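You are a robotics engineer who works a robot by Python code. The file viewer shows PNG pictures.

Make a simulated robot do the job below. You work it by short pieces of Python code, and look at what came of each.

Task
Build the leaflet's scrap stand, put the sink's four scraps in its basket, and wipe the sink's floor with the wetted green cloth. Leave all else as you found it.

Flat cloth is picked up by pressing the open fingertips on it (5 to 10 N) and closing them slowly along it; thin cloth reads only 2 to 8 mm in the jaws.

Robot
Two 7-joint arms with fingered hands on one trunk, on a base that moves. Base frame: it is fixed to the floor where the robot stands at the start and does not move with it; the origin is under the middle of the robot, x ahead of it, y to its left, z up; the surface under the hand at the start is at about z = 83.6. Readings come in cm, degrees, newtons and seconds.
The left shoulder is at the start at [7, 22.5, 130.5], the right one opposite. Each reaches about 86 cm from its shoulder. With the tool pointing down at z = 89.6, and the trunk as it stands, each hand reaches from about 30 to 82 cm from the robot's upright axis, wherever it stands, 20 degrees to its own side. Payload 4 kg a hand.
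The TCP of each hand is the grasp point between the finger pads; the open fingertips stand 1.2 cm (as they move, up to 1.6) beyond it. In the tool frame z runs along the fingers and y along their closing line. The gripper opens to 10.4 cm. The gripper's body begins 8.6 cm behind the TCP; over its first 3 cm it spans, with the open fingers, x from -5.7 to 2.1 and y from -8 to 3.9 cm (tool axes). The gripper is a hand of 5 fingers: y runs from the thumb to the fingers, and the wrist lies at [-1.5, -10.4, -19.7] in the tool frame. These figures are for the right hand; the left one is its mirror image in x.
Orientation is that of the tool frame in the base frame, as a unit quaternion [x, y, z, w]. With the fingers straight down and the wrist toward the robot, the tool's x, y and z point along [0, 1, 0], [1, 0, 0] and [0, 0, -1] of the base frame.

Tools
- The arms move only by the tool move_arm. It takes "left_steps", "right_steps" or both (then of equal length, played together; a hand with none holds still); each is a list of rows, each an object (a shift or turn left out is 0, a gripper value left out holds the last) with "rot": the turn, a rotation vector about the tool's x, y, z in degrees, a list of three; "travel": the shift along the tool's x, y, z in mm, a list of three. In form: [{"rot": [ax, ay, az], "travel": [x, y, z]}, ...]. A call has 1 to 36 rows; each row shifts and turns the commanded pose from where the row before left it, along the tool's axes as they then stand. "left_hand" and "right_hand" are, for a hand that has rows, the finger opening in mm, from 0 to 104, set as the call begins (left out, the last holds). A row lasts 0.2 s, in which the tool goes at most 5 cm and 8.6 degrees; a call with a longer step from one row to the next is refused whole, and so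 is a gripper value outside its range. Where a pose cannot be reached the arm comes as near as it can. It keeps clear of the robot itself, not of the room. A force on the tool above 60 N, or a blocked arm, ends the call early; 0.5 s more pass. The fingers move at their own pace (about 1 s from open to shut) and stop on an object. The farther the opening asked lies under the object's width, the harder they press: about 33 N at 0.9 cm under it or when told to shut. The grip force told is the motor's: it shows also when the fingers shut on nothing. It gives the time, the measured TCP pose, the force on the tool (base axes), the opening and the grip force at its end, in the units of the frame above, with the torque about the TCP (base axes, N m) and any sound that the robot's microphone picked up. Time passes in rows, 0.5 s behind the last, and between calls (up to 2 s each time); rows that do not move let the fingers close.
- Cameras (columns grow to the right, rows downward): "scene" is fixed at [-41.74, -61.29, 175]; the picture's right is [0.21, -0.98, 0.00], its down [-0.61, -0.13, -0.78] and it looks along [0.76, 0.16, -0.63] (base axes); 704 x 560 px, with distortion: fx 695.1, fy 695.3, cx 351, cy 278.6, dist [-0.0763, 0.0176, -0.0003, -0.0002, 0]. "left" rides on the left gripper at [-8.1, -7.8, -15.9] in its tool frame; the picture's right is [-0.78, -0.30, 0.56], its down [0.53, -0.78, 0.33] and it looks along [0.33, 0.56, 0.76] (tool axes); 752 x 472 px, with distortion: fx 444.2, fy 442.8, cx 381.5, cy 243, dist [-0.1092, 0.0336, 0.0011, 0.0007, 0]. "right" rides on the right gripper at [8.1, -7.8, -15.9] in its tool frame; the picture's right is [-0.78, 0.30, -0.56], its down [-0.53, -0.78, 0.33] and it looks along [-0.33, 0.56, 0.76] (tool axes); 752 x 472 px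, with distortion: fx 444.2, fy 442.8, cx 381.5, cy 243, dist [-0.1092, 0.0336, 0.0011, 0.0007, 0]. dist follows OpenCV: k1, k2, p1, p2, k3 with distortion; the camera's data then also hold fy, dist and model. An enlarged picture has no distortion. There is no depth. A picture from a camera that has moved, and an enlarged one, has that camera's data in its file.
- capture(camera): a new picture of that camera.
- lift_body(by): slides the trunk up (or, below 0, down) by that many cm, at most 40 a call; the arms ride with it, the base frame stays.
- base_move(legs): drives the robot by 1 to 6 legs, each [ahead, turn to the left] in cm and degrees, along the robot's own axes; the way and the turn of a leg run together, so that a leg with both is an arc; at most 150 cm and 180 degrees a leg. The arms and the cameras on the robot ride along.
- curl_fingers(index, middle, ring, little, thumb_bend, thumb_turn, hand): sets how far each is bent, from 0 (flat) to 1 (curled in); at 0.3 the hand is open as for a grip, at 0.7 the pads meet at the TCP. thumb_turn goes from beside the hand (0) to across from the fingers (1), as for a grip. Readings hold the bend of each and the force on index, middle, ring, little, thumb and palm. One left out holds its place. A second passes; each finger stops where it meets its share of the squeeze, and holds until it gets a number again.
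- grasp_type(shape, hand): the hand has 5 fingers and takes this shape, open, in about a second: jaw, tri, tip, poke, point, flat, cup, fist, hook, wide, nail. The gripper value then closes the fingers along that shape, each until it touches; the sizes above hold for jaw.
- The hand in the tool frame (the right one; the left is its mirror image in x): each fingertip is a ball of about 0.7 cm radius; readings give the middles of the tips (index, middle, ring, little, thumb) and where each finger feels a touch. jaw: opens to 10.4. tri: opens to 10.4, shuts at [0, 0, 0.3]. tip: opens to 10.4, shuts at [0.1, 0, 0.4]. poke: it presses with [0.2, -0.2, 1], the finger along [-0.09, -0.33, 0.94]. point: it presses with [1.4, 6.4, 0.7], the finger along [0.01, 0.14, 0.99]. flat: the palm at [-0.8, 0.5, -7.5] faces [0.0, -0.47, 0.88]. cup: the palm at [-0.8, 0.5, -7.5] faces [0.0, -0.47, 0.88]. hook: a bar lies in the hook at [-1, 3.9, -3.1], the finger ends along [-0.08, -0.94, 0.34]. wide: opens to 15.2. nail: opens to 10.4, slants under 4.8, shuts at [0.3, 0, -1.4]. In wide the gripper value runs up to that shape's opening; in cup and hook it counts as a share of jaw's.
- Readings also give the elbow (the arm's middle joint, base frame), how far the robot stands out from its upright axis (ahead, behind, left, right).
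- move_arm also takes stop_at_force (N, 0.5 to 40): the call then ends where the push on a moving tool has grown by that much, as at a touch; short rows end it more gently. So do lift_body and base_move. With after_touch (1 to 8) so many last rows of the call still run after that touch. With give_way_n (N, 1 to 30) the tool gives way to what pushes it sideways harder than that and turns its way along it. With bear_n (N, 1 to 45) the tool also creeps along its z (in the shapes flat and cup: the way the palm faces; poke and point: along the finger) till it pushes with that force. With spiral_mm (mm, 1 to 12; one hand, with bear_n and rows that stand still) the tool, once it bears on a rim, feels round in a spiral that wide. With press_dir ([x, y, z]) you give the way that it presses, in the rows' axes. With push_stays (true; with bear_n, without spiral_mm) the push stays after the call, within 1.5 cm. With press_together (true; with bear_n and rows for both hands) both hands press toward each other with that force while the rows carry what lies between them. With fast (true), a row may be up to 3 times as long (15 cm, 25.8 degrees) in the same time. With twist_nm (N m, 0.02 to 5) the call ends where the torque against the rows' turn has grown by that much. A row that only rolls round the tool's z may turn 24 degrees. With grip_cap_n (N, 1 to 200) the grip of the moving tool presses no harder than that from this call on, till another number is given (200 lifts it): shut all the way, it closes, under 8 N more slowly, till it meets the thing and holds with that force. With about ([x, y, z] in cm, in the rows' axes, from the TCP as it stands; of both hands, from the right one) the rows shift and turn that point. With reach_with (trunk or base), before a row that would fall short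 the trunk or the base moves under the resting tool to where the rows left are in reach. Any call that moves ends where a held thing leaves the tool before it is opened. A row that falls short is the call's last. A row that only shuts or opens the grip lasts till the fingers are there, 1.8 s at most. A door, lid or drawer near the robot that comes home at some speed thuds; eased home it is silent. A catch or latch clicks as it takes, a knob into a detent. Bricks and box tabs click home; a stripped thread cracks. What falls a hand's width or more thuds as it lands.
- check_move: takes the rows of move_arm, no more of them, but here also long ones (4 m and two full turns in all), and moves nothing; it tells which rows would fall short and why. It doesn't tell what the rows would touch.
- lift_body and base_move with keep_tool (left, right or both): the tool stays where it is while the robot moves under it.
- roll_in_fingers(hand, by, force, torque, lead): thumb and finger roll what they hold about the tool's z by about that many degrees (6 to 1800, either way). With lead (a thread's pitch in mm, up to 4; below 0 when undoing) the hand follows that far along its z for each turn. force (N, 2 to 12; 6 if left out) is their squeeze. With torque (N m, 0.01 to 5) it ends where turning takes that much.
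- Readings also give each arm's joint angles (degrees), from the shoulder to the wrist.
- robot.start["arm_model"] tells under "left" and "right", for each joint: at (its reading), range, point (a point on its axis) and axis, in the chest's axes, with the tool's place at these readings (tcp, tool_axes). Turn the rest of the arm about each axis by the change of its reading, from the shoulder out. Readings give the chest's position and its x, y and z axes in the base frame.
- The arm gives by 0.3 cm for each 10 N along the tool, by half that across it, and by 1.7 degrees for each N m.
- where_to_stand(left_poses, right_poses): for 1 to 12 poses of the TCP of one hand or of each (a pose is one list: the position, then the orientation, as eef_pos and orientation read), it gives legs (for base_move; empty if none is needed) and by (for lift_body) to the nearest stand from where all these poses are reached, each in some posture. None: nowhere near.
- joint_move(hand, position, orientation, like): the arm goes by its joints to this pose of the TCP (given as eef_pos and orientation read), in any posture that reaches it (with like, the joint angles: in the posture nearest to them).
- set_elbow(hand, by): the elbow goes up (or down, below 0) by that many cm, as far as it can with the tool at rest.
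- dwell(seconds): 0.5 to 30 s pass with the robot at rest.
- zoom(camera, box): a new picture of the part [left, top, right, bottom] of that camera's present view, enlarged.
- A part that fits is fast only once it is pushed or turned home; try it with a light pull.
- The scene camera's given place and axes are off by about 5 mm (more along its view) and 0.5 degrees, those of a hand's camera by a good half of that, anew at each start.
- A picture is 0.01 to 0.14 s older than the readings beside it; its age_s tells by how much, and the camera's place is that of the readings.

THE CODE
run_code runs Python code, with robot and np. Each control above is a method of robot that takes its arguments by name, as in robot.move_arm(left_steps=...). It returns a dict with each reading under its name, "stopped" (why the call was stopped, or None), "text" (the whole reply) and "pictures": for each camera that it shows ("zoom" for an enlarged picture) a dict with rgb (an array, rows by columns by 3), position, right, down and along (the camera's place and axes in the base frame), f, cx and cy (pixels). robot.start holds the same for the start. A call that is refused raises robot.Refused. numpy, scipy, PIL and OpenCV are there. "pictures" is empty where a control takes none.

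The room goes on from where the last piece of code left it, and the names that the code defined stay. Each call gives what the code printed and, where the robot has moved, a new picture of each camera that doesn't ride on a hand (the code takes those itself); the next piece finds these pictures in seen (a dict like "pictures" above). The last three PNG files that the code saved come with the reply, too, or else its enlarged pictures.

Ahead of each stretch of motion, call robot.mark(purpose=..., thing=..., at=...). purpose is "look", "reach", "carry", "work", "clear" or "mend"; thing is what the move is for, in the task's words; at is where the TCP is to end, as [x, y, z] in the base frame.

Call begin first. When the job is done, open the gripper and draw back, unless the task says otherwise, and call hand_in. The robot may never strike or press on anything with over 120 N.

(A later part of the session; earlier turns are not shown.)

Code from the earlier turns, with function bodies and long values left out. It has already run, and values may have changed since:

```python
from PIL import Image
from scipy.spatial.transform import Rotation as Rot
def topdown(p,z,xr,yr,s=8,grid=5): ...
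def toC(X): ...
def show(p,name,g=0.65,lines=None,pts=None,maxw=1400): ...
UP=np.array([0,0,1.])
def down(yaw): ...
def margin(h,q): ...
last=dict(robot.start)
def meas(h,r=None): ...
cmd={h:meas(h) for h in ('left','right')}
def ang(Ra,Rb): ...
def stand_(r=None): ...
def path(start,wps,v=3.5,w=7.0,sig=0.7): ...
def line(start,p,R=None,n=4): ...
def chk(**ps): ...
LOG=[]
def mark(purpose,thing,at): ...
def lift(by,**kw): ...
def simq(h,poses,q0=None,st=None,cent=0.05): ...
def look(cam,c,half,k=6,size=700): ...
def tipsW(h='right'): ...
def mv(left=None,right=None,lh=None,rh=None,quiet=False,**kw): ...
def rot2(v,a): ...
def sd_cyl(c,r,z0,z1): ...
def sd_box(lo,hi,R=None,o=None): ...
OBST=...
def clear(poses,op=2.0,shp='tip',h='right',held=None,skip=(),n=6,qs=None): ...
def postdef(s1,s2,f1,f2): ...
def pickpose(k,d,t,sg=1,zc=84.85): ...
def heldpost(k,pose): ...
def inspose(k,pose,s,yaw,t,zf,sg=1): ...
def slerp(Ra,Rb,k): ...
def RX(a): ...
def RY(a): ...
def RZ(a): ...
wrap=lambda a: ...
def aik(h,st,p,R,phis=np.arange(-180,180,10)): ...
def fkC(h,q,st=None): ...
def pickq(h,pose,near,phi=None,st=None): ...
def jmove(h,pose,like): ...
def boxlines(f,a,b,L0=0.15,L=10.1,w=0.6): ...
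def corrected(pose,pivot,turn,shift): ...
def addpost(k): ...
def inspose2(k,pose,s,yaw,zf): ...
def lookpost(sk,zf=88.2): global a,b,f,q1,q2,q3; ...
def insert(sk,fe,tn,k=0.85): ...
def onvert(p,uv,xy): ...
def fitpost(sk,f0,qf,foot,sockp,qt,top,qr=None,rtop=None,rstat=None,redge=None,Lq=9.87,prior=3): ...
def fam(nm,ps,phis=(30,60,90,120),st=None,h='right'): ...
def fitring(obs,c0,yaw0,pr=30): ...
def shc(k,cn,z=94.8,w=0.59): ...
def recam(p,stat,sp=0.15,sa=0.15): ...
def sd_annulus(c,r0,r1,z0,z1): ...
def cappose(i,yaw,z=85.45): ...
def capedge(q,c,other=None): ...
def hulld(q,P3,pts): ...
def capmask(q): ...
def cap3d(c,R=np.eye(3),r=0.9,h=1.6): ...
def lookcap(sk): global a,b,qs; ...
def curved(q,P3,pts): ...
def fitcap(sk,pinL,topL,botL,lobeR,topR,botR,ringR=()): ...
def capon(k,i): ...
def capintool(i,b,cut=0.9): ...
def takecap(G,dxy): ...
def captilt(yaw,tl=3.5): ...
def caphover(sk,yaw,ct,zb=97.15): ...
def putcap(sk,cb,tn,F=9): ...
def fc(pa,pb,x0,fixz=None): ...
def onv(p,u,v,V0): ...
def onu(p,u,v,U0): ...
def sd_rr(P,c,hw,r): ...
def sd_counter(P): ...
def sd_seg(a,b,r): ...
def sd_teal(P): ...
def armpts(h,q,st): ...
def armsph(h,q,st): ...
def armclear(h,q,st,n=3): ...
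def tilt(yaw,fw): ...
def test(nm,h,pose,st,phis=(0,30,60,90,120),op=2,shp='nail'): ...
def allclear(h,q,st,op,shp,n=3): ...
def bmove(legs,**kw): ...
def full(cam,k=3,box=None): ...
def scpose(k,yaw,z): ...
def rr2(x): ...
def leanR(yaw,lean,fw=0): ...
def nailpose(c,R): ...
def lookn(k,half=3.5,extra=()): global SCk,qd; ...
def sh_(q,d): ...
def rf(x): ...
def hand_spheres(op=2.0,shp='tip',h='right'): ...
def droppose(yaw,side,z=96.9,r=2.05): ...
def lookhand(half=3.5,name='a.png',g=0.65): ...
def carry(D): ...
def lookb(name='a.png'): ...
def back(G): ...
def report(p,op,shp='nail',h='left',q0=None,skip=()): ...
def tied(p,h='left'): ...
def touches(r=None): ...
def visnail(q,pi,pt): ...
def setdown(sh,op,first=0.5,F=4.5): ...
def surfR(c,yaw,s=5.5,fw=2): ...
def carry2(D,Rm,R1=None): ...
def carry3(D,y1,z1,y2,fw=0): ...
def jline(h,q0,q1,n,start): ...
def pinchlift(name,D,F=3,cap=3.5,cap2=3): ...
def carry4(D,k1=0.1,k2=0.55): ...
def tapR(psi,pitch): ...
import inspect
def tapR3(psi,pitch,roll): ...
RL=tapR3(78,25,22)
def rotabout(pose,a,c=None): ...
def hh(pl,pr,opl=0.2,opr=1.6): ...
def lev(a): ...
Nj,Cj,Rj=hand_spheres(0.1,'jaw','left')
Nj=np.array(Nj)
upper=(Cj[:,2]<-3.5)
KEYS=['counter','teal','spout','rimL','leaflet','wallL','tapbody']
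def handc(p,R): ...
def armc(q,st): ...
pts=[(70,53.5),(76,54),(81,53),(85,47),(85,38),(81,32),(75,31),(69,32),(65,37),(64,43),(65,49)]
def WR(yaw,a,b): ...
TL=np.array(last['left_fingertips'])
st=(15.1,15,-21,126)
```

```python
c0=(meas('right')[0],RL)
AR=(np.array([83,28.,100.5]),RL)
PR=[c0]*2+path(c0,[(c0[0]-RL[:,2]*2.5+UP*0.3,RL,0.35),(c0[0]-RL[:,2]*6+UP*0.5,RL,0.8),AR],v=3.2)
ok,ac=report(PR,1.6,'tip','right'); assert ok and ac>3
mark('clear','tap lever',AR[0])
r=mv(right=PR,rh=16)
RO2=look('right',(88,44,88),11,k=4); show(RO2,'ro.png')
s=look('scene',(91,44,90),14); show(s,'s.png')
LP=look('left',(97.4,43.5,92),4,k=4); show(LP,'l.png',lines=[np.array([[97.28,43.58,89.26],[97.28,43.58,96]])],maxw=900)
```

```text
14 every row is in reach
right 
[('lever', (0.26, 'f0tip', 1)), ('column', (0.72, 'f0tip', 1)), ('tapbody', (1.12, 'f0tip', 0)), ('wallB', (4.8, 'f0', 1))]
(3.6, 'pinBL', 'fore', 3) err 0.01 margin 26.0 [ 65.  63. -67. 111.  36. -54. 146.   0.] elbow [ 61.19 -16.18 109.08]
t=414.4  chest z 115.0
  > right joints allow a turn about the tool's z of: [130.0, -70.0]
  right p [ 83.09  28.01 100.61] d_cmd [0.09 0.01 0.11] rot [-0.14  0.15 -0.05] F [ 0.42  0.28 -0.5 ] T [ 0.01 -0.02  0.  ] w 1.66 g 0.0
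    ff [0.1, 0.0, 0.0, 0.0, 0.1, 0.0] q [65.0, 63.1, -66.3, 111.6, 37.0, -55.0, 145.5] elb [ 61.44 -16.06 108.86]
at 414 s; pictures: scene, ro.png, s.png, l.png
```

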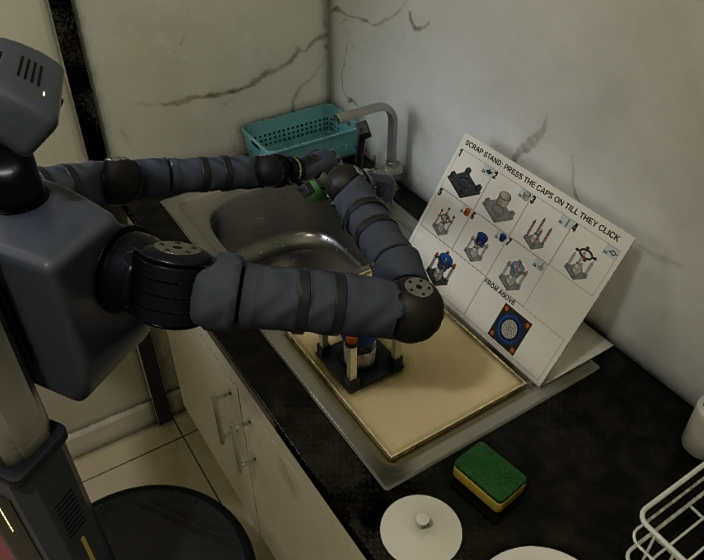

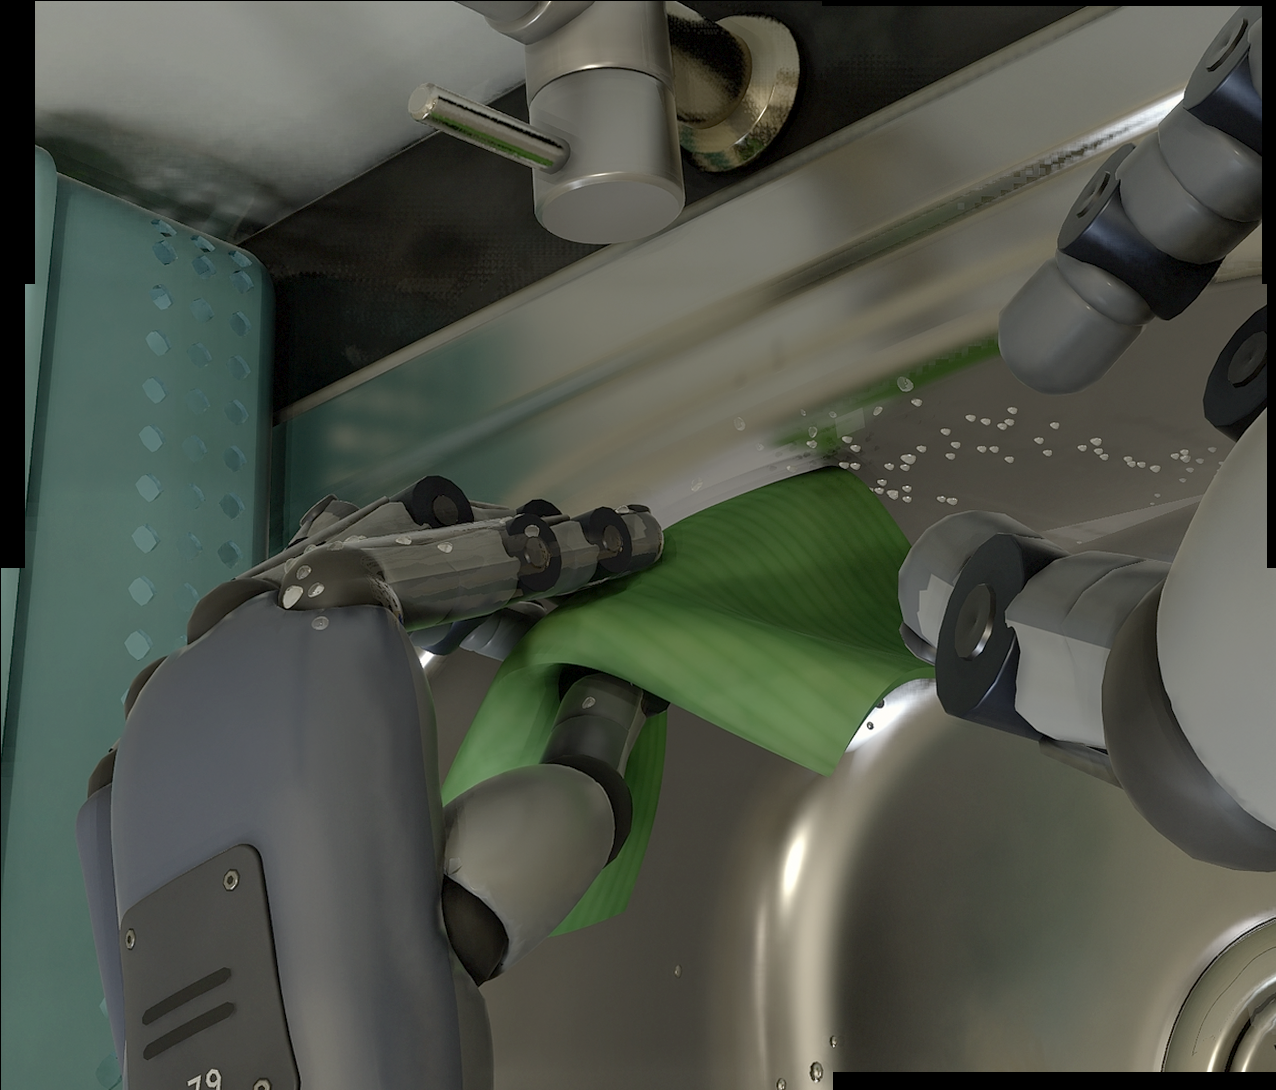

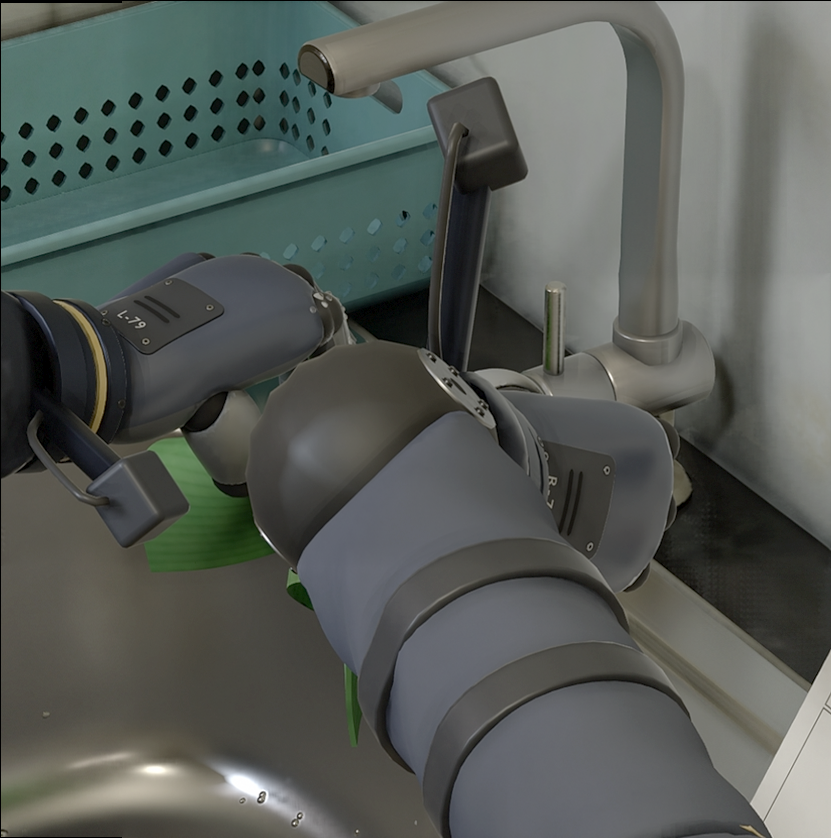

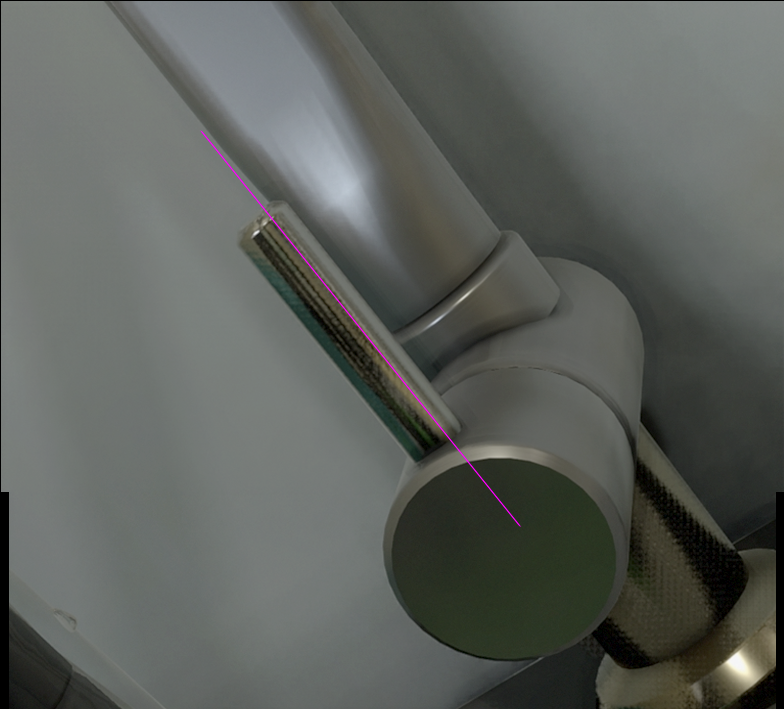

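```python
st0=stand_(); print(st0)
M0=(np.array([79,49,84.]),tilt(3,12))
PL=path(cmd['left'],[M0],v=1.8,w=4)
print(report(PL,0.1,'jaw','left'))
ql=simq('left',PL,cent=0)[-1][:7]; qr=np.array(last['right_joint angles'])
ZC=126
for z in np.linspace(st0[3],ZC,5):
    st=(st0[0],st0[1],st0[2],z); o=simq('left',[M0],q0=ql,st=st,cent=0)[-1]; ql=o[:7]
    print(round(z),np.round(o,1),armpts('left',ql,st)[1].round(0),allclear('left',ql,st,0.1,'jaw',2),'| R',allclear('right',qr,st,1.7,'tip',2))
for a in np.linspace(0,-53.5,12):
    st=(st0[0],st0[1],st0[2]+a,ZC); o=simq('left',[M0],q0=ql,st=st,cent=0)[-1]; ql=o[:7]
    print(round(a),np.round(o,1),armpts('left',ql,st)[1].round(0),allclear('left',ql,st,0.1,'jaw',2),'| R',allclear('right',qr,st,1.7,'tip',2))
```

```text
(np.float64(15.01894803240227), np.float64(15.004805896778539), 32.3, np.float64(115.05))
9 every row is in reach
left 
[('counter', (4.18, 'f0tip', 0)), ('tapbody', (5.63, 'f0', 0)), ('teal', (6.04, 'palm', 8)), ('lever', (6.95, 'f0', 0))]
(12.5, 'counter', 'fore', 0) err 0.0 margin 14.0 [ 77.   7. -93.  55.  55. -35.  36.   0.] elbow [ 34.97  56.57 107.39]
(True, 12.5)
115 [ 76.7   6.8 -92.8  54.7  55.  -34.5  35.7   0. ] [ 35.  57. 107.] [(6.04, 'teal', 'palm'), (7.88, 'counter', 'f3tip')] | R [(7.2, 'basket', 'fore'), (7.4, 'pinBR', 'fore')]
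118 [ 74.3   5.5 -93.5  51.4  53.9 -31.7  35.4   0. ] [ 35.  56. 109.] [(6.04, 'teal', 'palm'), (7.88, 'counter', 'f3tip')] | R [(9.9, 'basket', 'fore'), (10.0, 'pinBR', 'fore')]
121 [ 71.8   3.8 -94.2  47.4  53.5 -28.6  34.4   0. ] [ 35.  55. 110.] [(6.04, 'teal', 'palm'), (7.88, 'counter', 'f3tip')] | R [(11.42, 'leaflet', 'f3'), (12.53, 'spout', 'thumbtip')]
123 [ 69.3   1.6 -94.8  42.2  54.3 -25.3  32.3   0. ] [ 36.  53. 111.] [(6.04, 'teal', 'palm'), (7.88, 'counter', 'f3tip')] | R [(12.62, 'spout', 'thumbtip'), (12.71, 'leaflet', 'f3')]
126 [ 66.7  -1.4 -95.2  35.3  57.6 -21.5  27.5   0. ] [ 36.  52. 113.] [(6.04, 'teal', 'palm'), (7.88, 'counter', 'f3tip')] | R [(13.21, 'spout', 'thumbtip'), (14.0, 'leaflet', 'f3')]
0 [ 66.7  -1.4 -95.2  35.3  57.6 -21.5  27.5   0. ] [ 36.  52. 113.] [(6.04, 'teal', 'palm'), (7.88, 'counter', 'f3tip')] | R [(13.21, 'spout', 'thumbtip'), (14.0, 'leaflet', 'f3')]
-5 [ 67.1   8.5 -95.8  46.6  46.1 -23.9  42.    0. ] [ 36.  55. 113.] [(6.04, 'teal', 'palm'), (7.88, 'counter', 'f3tip')] | R [(12.25, 'leaflet', 'f0'), (18.29, 'spout', 'thumbtip')]
-10 [ 66.4  17.3 -94.1  55.2  38.5 -26.6  50.1   0. ] [ 37.  57. 113.] [(6.04, 'teal', 'palm'), (7.88, 'counter', 'f3tip')] | R [(12.0, 'leaflet', 'f0'), (17.03, 'pinBL', 'palm')]
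-15 [ 65.   25.7 -92.1  62.6  33.  -29.   55.7   0. ] [ 37.  59. 113.] [(6.04, 'teal', 'palm'), (7.88, 'counter', 'f3tip')] | R [(12.27, 'leaflet', 'f0'), (16.35, 'pinBL', 'palm')]
-19 [ 63.2  33.6 -90.1  68.9  29.  -30.9  60.1   0. ] [ 38.  60. 113.] [(6.04, 'teal', 'palm'), (7.88, 'counter', 'f3tip')] | R [(12.91, 'leaflet', 'f0tip'), (15.61, 'pinBR', 'palm')]
-24 [ 61.   41.3 -88.2  74.5  25.7 -32.3  64.1   0. ] [ 39.  62. 113.] [(6.04, 'teal', 'palm'), (7.88, 'counter', 'f3tip')] | R [(13.96, 'leaflet', 'f0tip'), (14.84, 'pinBR', 'f3')]
-29 [ 58.5  48.8 -86.4  79.4  22.7 -33.1  68.2   0. ] [ 39.  62. 114.] [(6.04, 'teal', 'palm'), (7.88, 'counter', 'f3tip')] | R [(14.27, 'pinBR', 'f3'), (15.43, 'leaflet', 'f0tip')]
-34 [ 55.5  56.1 -84.6  83.8  19.9 -33.4  72.6   0. ] [ 40.  63. 115.] [(6.04, 'teal', 'palm'), (7.6, 'wallL', 'upper')] | R [(15.21, 'pinBR', 'f3'), (16.37, 'lobeBR', 'f3')]
-39 [ 51.9  63.2 -82.9  87.6  16.8 -33.2  77.7   0. ] [ 41.  63. 116.] [(6.04, 'teal', 'palm'), (7.3, 'wallL', 'upper')] | R [(17.5, 'pinBR', 'f3'), (18.49, 'lobeBR', 'f3')]
-44 [ 47.6  70.2 -81.2  90.9  13.2 -32.6  84.    0. ] [ 42.  63. 117.] [(6.04, 'teal', 'palm'), (7.2, 'wallL', 'upper')] | R [(19.5, 'sponge', 'f3'), (20.74, 'pinBR', 'thumbtip')]
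-49 [ 42.7  76.9 -79.9  93.6   8.6 -31.6  92.1   0. ] [ 43.  63. 119.] [(6.04, 'teal', 'palm'), (7.5, 'wallL', 'upper')] | R [(18.43, 'rack', 'f3'), (19.5, 'sponge', 'f3')]
-54 [ 37.4  83.3 -79.3  95.8   2.3 -30.5 102.8   0. ] [ 45.  62. 122.] [(6.04, 'teal', 'palm'), (7.88, 'counter', 'f3tip')] | R [(16.52, 'rack', 'f3'), (19.5, 'sponge', 'f3')]
at 414 s; pictures: scene
```

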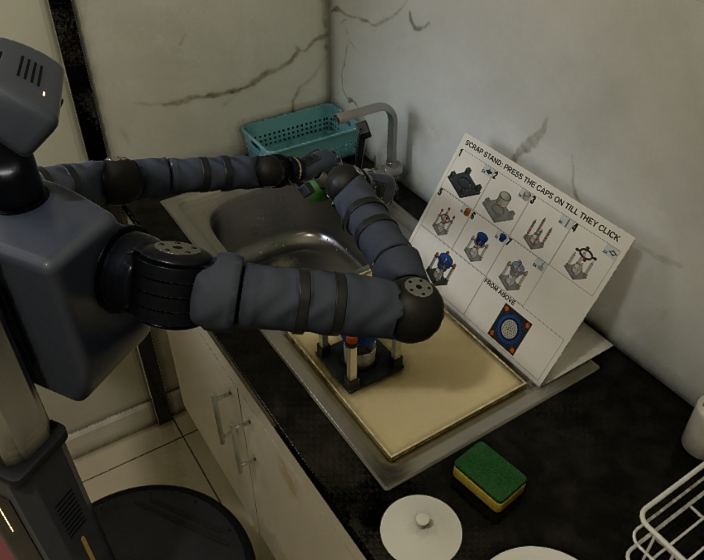

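```python
mark('carry','green cloth',M0[0])
r=mv(left=PL)
r=lift(10.7,keep_tool='left')
RF0=full('right',3); LF0=full('left',3)
assert not r['stopped']
r=bmove([[0,-53.5]],keep_tool='left')
print(r['stopped'])
st=stand_()
print(allclear('left',r['left_joint angles'],st,0.1,'jaw',3),allclear('right',r['right_joint angles'],st,1.8,'tip',3))
show(RF0,'r.png'); LF1=full('left',3); show(LF1,'l.png')
SF1=look('scene',(77,45,74),20); show(SF1,'s.png')
```

```text
t=416.6  chest z 115.4
  > left joints allow a turn about the tool's z of: [10.0, -70.0]
  left p [78.89 48.92 83.84] d_cmd [-0.11 -0.08 -0.16] rot [ 0.52 -0.02  0.24] F [ 0.   -0.28 -0.7 ] T [-0.03 -0.03  0.02] w 0.0 g 30.1
    ff [0.0, 0.0, 0.1, 0.0, 0.0, 0.0] q [76.2, 6.4, -92.7, 54.3, 53.8, -34.5, 36.0] elb [ 35.07  56.24 107.33]
t=419.2  chest z 125.8
  left p [79.15 48.89 83.97] d_cmd [ 0.15 -0.11 -0.03] rot [0.32 0.05 0.11] F [-0.35 -0.92 -0.5 ] T [ 0.01 -0.05 -0.01] w 0.0 g 30.3
    ff [0.0, 0.0, 0.0, 0.0, 0.1, 0.1] q [66.9, -1.8, -95.9, 35.4, 56.5, -21.6, 29.0] elb [ 35.82  51.32 112.72]
  right p [ 83.13  27.99 111.33] d_cmd [ 0.13 -0.01  0.13] rot [-0.14  0.15 -0.05] F [-0.71  0.57 -0.5 ] T [-0.03 -0.    0.02] w 1.66 g 0.0
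    ff [0.0, 0.0, 0.1, 0.1, 0.0, 0.1] q [66.4, 63.3, -68.0, 111.4, 37.2, -54.5, 146.1] elb [ 61.05 -16.31 119.95]
t=428.0  chest z 125.9
  left p [80.15 46.79 83.9 ] d_cmd [0. 0. 0.] rot [0. 0. 0.] F [-0.42  0.14 -0.8 ] T [-0.02 -0.02  0.  ] w 0.0 g 29.5
    ff [0.0, 0.0, 0.1, 0.0, 0.0, 0.1] q [32.9, 82.8, -74.0, 96.0, 2.9, -31.4, 101.0] elb [ 46.36  61.53 120.98]
  right p [ 64.44 -33.78 111.28] d_cmd [0. 0. 0.] rot [0. 0. 0.] F [-0.64 -0.07  0.4 ] T [0.01 0.01 0.  ] w 1.66 g 0.1
    ff [0.0, 0.0, 0.1, 0.0, 0.0, 0.0] q [65.1, 63.3, -66.8, 111.7, 36.3, -54.5, 146.0] elb [ 15.69 -41.02 119.82]
stand [ 15.1  15.1 -23.2 125.9] [66.6, 27.0, 61.0, 58.6]
None
[(8.49, 'teal', 'palm'), (9.17, 'counter', 'f0'), (11.1, 'wallL', 'upper')] [(16.15, 'rack', 'f3'), (19.33, 'sponge', 'f3'), (19.52, 'lid', 'f3')]
at 428 s; pictures: scene, r.png, l.png, s.png
```

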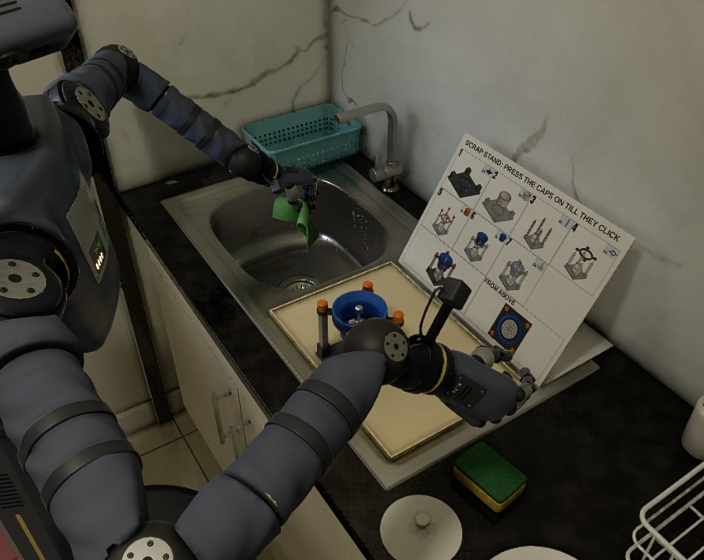

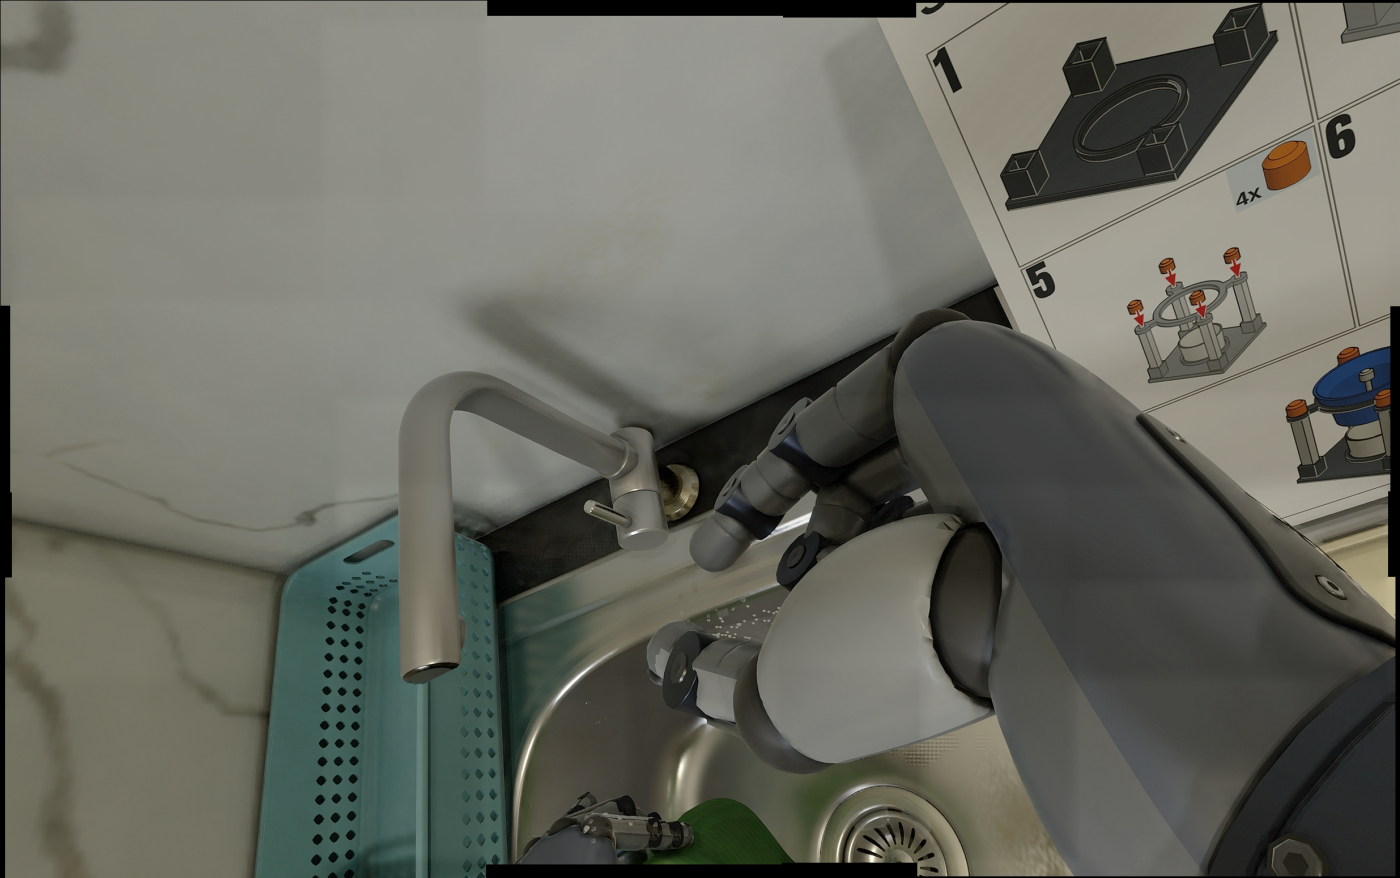

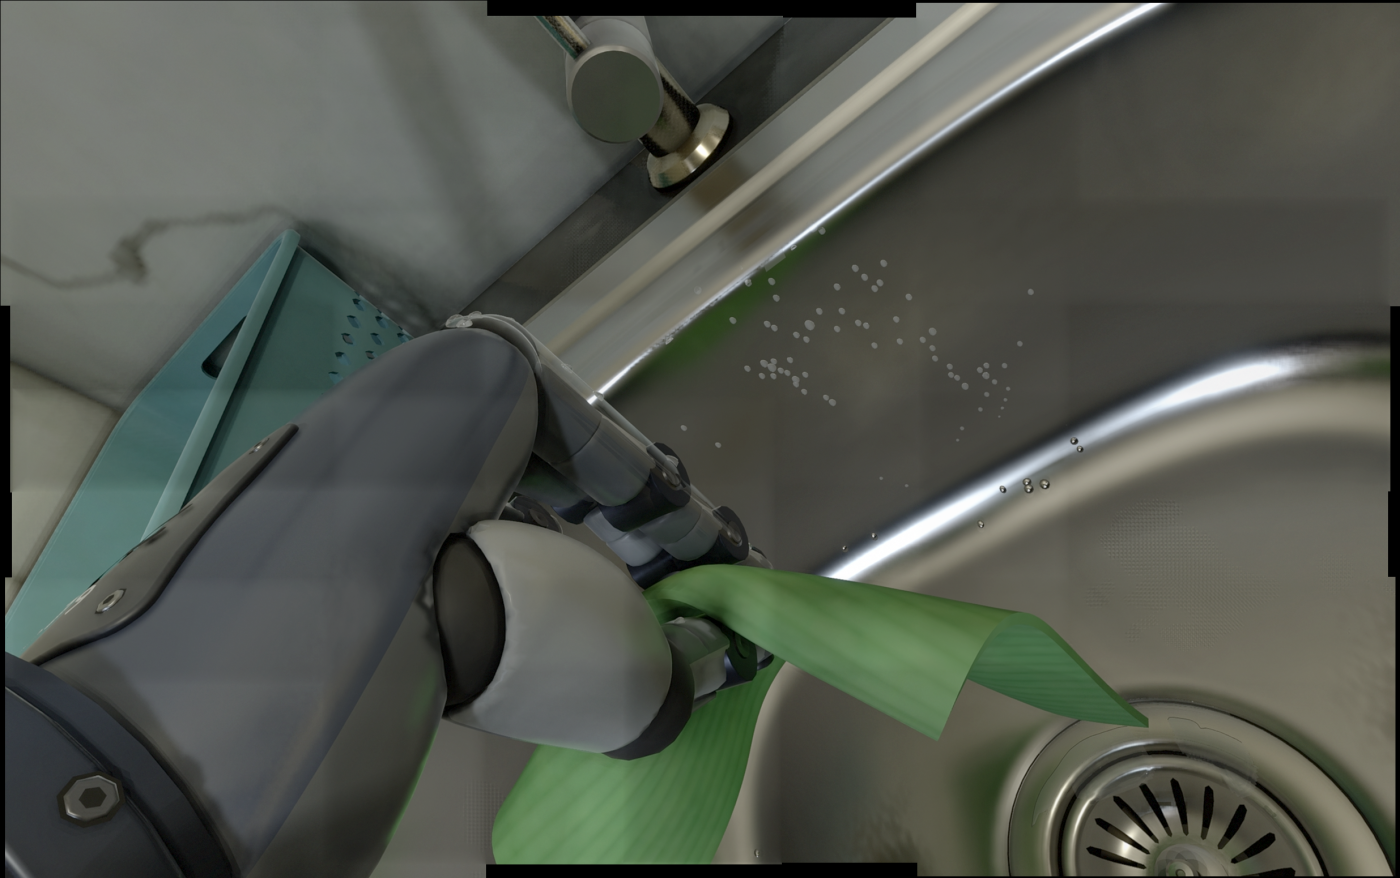

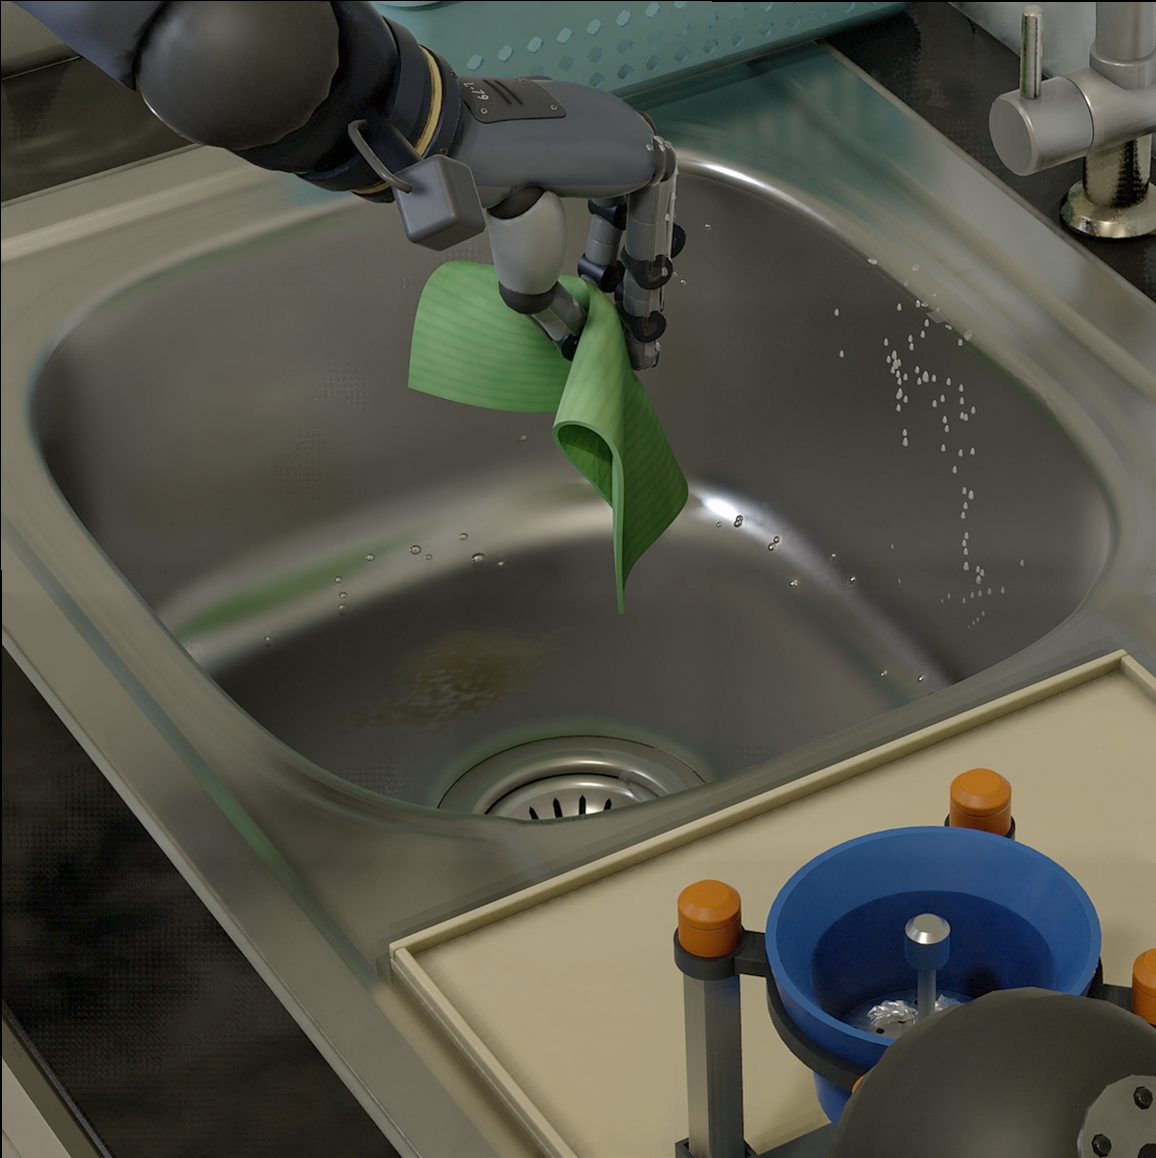

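```python
ims=[]
for nm in ['SF1','FL1','FL2','FL3','FL4','FL5']:
    try:
        im=topdown(globals()[nm],65.0,(58,91),(24,61),14,5); ims.append(im); print(nm,im.shape)
    except Exception as e: print(nm,e)
while len(ims)<6: ims.append(ims[0]*0)
Image.fromarray(np.vstack([np.hstack(ims[:3]),np.hstack(ims[3:6])])).save('td.png')
```

```text
SF1 (462, 518, 3)
FL1 (462, 518, 3)
FL2 (462, 518, 3)
FL3 (462, 518, 3)
FL4 (462, 518, 3)
FL5 (462, 518, 3)
at 428 s; pictures: td.png
```

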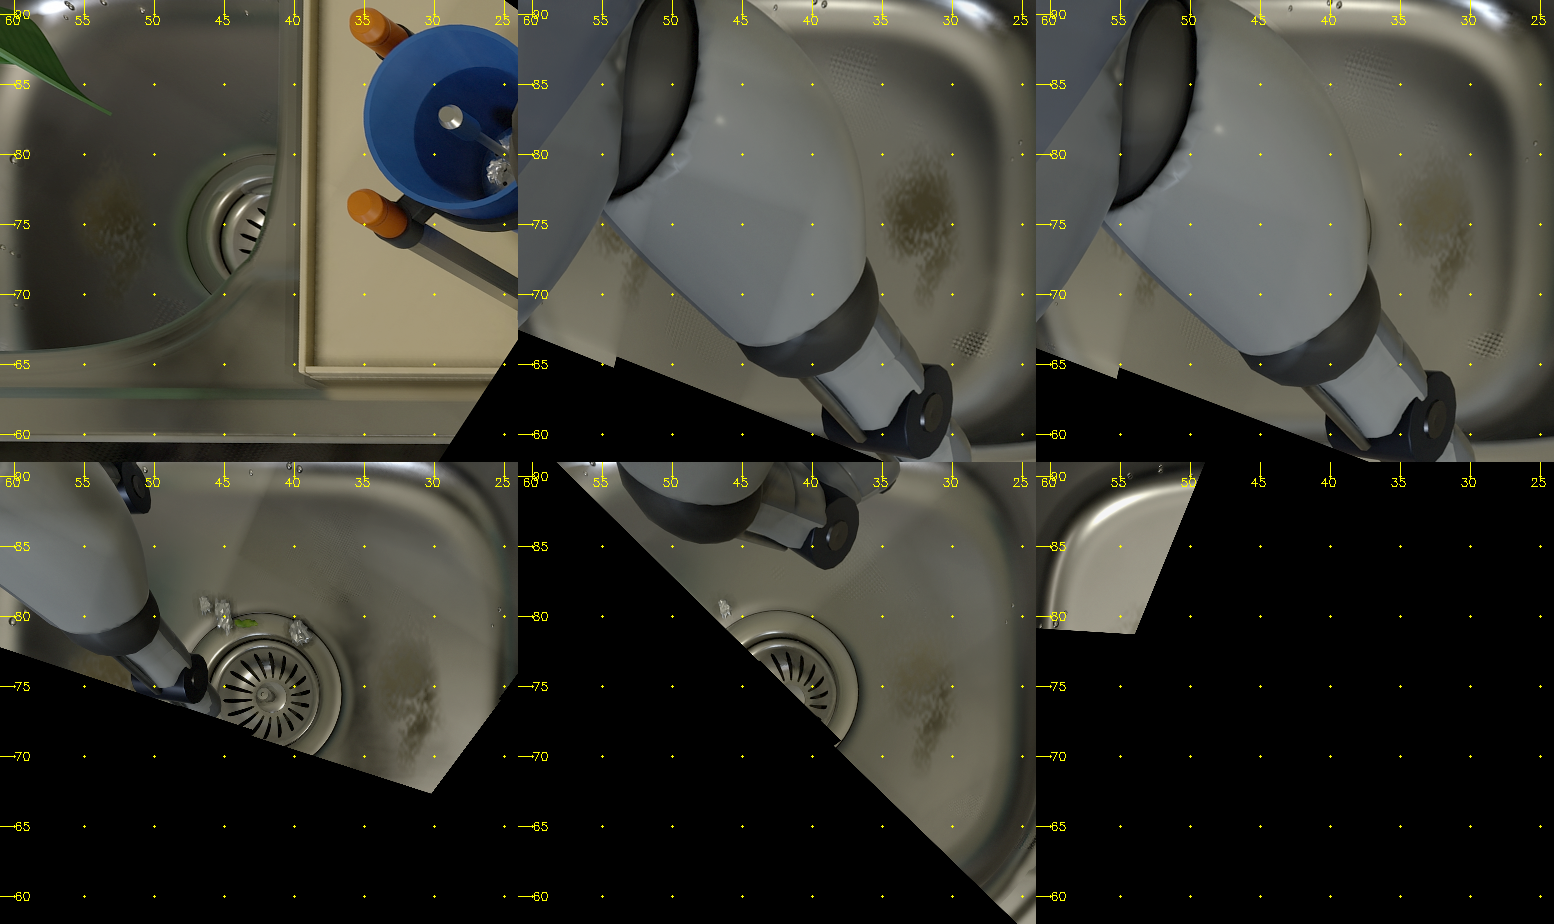

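```python
TL=np.array(last['left_fingertips'])
def floorz(u,v):
    zz=np.linspace(63,72,181); d=OBST['counter'](np.c_[np.full(181,u),np.full(181,v),zz]); return float(np.interp(0,d,zz))
print([round(floorz(74.55,v),2) for v in (48.5,51,53,55,57,58)])
def ori(u,v):
    a=np.clip((82-u)*1.2,-4,24)
    b=np.interp(v,[30,34,40,46,51,55],[9,7,2,-1,-4,-7])
    yaw=np.interp(v,[34,45],[-25,0])*np.interp(u,[62,68,80,86],[0.2,1,1,0.2])
    return WR(yaw,a,b)
def wpose(u,v,th=0.3,R=None):
    R=ori(u,v) if R is None else R; off=TL@R.T; c=off[:2].mean(0); p=np.array([u-c[0],v-c[1],0.])
    p[2]=max(floorz(p[0]+o[0],p[1]+o[1])+0.7+th-o[2] for o in off[[0,1,2,4]]); return p,R
def wpath(uvs,v=1.6,sig=0.6,start=None):
    P=path((np.r_[uvs[0],0],np.eye(3)),[(np.r_[x,0],None) for x in uvs[1:]],v=v,sig=sig)
    return [wpose(*p[:2]) for p,_ in P]
def wcheck(P,q0=None,every=3):
    st=stand_(); qs=simq('left',P,q0=q0,cent=0); rows_=[]
    for i,(p,q) in enumerate(zip(P,qs)):
        lf=(p[0]+p[1]@TL[3]); rows_.append((i,p[0].round(1),handc(*p),armc(q[:7],st),round(float(OBST['counter'](lf[None])[0]-0.7),1),q.round(0)))
    for x in rows_[::every]+[rows_[-1]]: print(x[0],x[1],x[2][0],str(x[2][2]),x[3],'little',x[4],x[5])
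    print('min hand',min(x[2][0] for x in rows_),'arm',min(x[3][0] for x in rows_),'little',min(x[4] for x in rows_),'max turn',max(ang(a[1],b[1]) for a,b in zip(P[:-1],P[1:])).round(1))
    return qs
T0=wpose(82.5,53)
PD=path(cmd['left'],[((84,51.5,76),WR(0,-2,-3)),(T0[0]+np.array([1.5,0,5]),T0[1],0.6),(T0[0]+np.array([0.3,0,1.2]),T0[1],0.4)],v=2.8,w=5)
qs=wcheck(PD)
W1=wpath([(82.5,53),(68.5,53),(68.5,54.6),(81.5,54.8),(81.5,51.3),(68.5,51.4),(68.5,53),(83,52.5)],v=2.2)
print(len(W1)); qs=wcheck(W1,q0=qs[-1][:7])
```

```text
[64.3, 64.3, 64.3, 64.3, 64.3, 64.3]
0 [80.3 47.  83.6] 8.1 palm (11.1, 'wallL', 'upper') little 7.3 [ 33.  83. -74.  95.   3. -31. 101.   0.]
3 [83.  50.3 78.1] 4.3 f3 (9.7, 'teal', 'fore') little 3.1 [ 39.  74. -80.  76.  24. -21.  79.   0.]
6 [83.9 52.4 72.6] 2.0 palm (6.5, 'teal', 'fore') little 1.1 [ 42.  65. -88.  59.  36. -14.  68.   0.]
9 [83.1 52.8 68.7] 2.2 palm (5.9, 'counter', 'fore') little 1.3 [ 38.  60. -87.  50.  33. -11.  69.   0.]
12 [82.6 52.8 67. ] 2.5 palm (5.3, 'counter', 'fore') little 1.7 [ 35.  57. -85.  47.  31.  -9.  71.   0.]
12 [82.6 52.8 67. ] 2.5 palm (5.3, 'counter', 'fore') little 1.7 [ 35.  57. -85.  47.  31.  -9.  71.   0.]
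min hand 1.9 arm 5.3 little 1.0 max turn 2.9
30
0 [81.9 52.8 65.8] 2.8 palm (5.0, 'counter', 'fore') little 1.8 [ 34.  56. -84.  45.  30.  -8.  71.   0.]
3 [76.1 52.8 65.8] 3.8 palm (5.3, 'counter', 'fore') little 1.9 [ 33.  63. -88.  59.  34. -14.  71.   0.]
6 [69.7 53.  65.9] 3.2 wrist (3.5, 'counter', 'fore') little 1.4 [ 34.  68. -93.  70.  41. -19.  68.   0.]
9 [72.3 54.5 65.9] 2.2 f3 (3.7, 'counter', 'fore') little 1.2 [ 34.  67. -92.  64.  39. -16.  68.   0.]
12 [78.9 54.6 65.8] 2.2 f3 (4.0, 'counter', 'fore') little 1.6 [ 34.  60. -87.  51.  33. -11.  70.   0.]
15 [80.3 51.4 65.8] 4.4 f0 (6.1, 'counter', 'fore') little 2.2 [ 33.  58. -83.  51.  30. -11.  72.   0.]
18 [74.  51.2 65.8] 4.0 f0 (5.2, 'counter', 'fore') little 1.6 [ 33.  65. -87.  64.  36. -17.  70.   0.]
21 [68.9 52.1 65.8] 3.0 wrist (3.3, 'counter', 'fore') little 1.3 [ 32.  69. -91.  72.  41. -20.  68.   0.]
24 [74.4 52.6 65.8] 3.9 palm (4.9, 'counter', 'fore') little 1.8 [ 33.  65. -88.  62.  36. -16.  69.   0.]
27 [81.  52.4 65.8] 3.5 palm (5.4, 'counter', 'fore') little 2.3 [ 33.  57. -83.  48.  31. -10.  71.   0.]
29 [82.8 52.3 65.8] 2.8 palm (5.3, 'counter', 'fore') little 1.8 [ 34.  54. -82.  43.  30.  -8.  70.   0.]
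min hand 2.2 arm 3.0 little 1.2 max turn 2.7
at 428 s; pictures: none, as the robot has not moved
```

```python
def floorz(u,v): return float(np.interp(np.hypot(u-74.55,v-42.5),[5.9,9,13,17],[64.5,64.85,65.1,65.25]))
def ori(u,v):
    a=np.clip((83.5-u)*1.1,0,24)
    b=np.interp(v,[30,34,40,46,51,55],[9,7,2,-1,-4,-7])
    yaw=np.interp(v,[34,46],[-25,8])*np.interp(u,[62,68,80,86],[0.2,1,1,0.2]) if v<43.1 else np.interp(v,[43.1,46],[0,8])
    return WR(yaw,a,b)
T0=wpose(82,53)
PD=path(cmd['left'],[((83.5,51.5,76.5),WR(6,0,-3)),(T0[0]+np.array([1.2,0,5]),T0[1],0.6),(T0[0]+np.array([0.5,0,1.8]),T0[1],0.5)],v=2.8,w=5)
qs=wcheck(PD); print(chk(left=PD)['text'][:40])
mark('reach',"sink's floor",T0[0])
r=mv(left=PD)
r=mv(left=line(cmd['left'],T0[0]-UP*0.8,T0[1],n=7),stop_at_force=5)
p=full('left',2); show(p,'l.png')
s=look('scene',(79,51,68),13); show(s,'s.png')
```

```text
0 [80.3 46.9 83.6] 8.1 palm (11.1, 'wallL', 'upper') little 7.4 [ 33.  83. -74.  96.   3. -31. 101.   0.]
3 [82.6 50.2 78.5] 4.7 f3 (10.6, 'teal', 'fore') little 3.5 [ 39.  75. -79.  78.  26. -26.  80.   0.]
6 [83.2 52.3 73.3] 2.5 palm (7.7, 'teal', 'fore') little 1.6 [ 40.  66. -83.  63.  36. -23.  71.   0.]
9 [82.5 52.8 69.2] 2.5 palm (7.6, 'counter', 'fore') little 1.7 [ 37.  61. -83.  55.  33. -20.  74.   0.]
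11 [82.3 52.8 68.4] 2.6 palm (7.3, 'counter', 'fore') little 1.8 [ 36.  59. -83.  53.  32. -19.  74.   0.]
min hand 2.3 arm 7.3 little 1.5 max turn 3.7
every row is in reach
left fingertips at
t=431.2  chest z 125.9
  > left joints allow a turn about the tool's z of: [10.0, -70.0]
  left p [82.51 52.76 68.43] d_cmd [ 0.18 -0.05  0.07] rot [-0.06  0.16 -0.07] F [-0.28  0.57  0.  ] T [0.04 0.01 0.03] w 0.0 g 29.8
    ff [0.1, 0.1, 0.0, 0.0, 0.0, 0.0] q [35.9, 58.8, -81.1, 52.1, 34.5, -19.3, 70.8] elb [ 51.3   53.52 110.84]
t=433.3 STOPPED: stopped in row 7 (left hand): the force on the tool changed by as much as was asked; the commanded pose now lies on the row's line, as far along as the tool got chest z 125.8
  > left joints allow a turn about the tool's z of: [10.0, -70.0]
  > stopped in row 7 (left hand): the force on the tool changed by as much as was asked; the commanded pose now lies on the row's line, as far along as the tool got
  left p [81.9  52.88 66.75] d_cmd [-0.1   0.07  0.02] rot [-0.06  0.16 -0.07] F [0.78 0.21 2.  ] T [ 0.   -0.01 -0.03] w 0.0 g 29.5
    ff [0.0, 0.0, 0.0, 0.1, 0.1, 0.0] q [34.0, 56.3, -80.1, 48.3, 32.9, -17.4, 71.7] elb [ 51.06  52.86 109.71]
at 433 s; pictures: scene, l.png, s.png
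```

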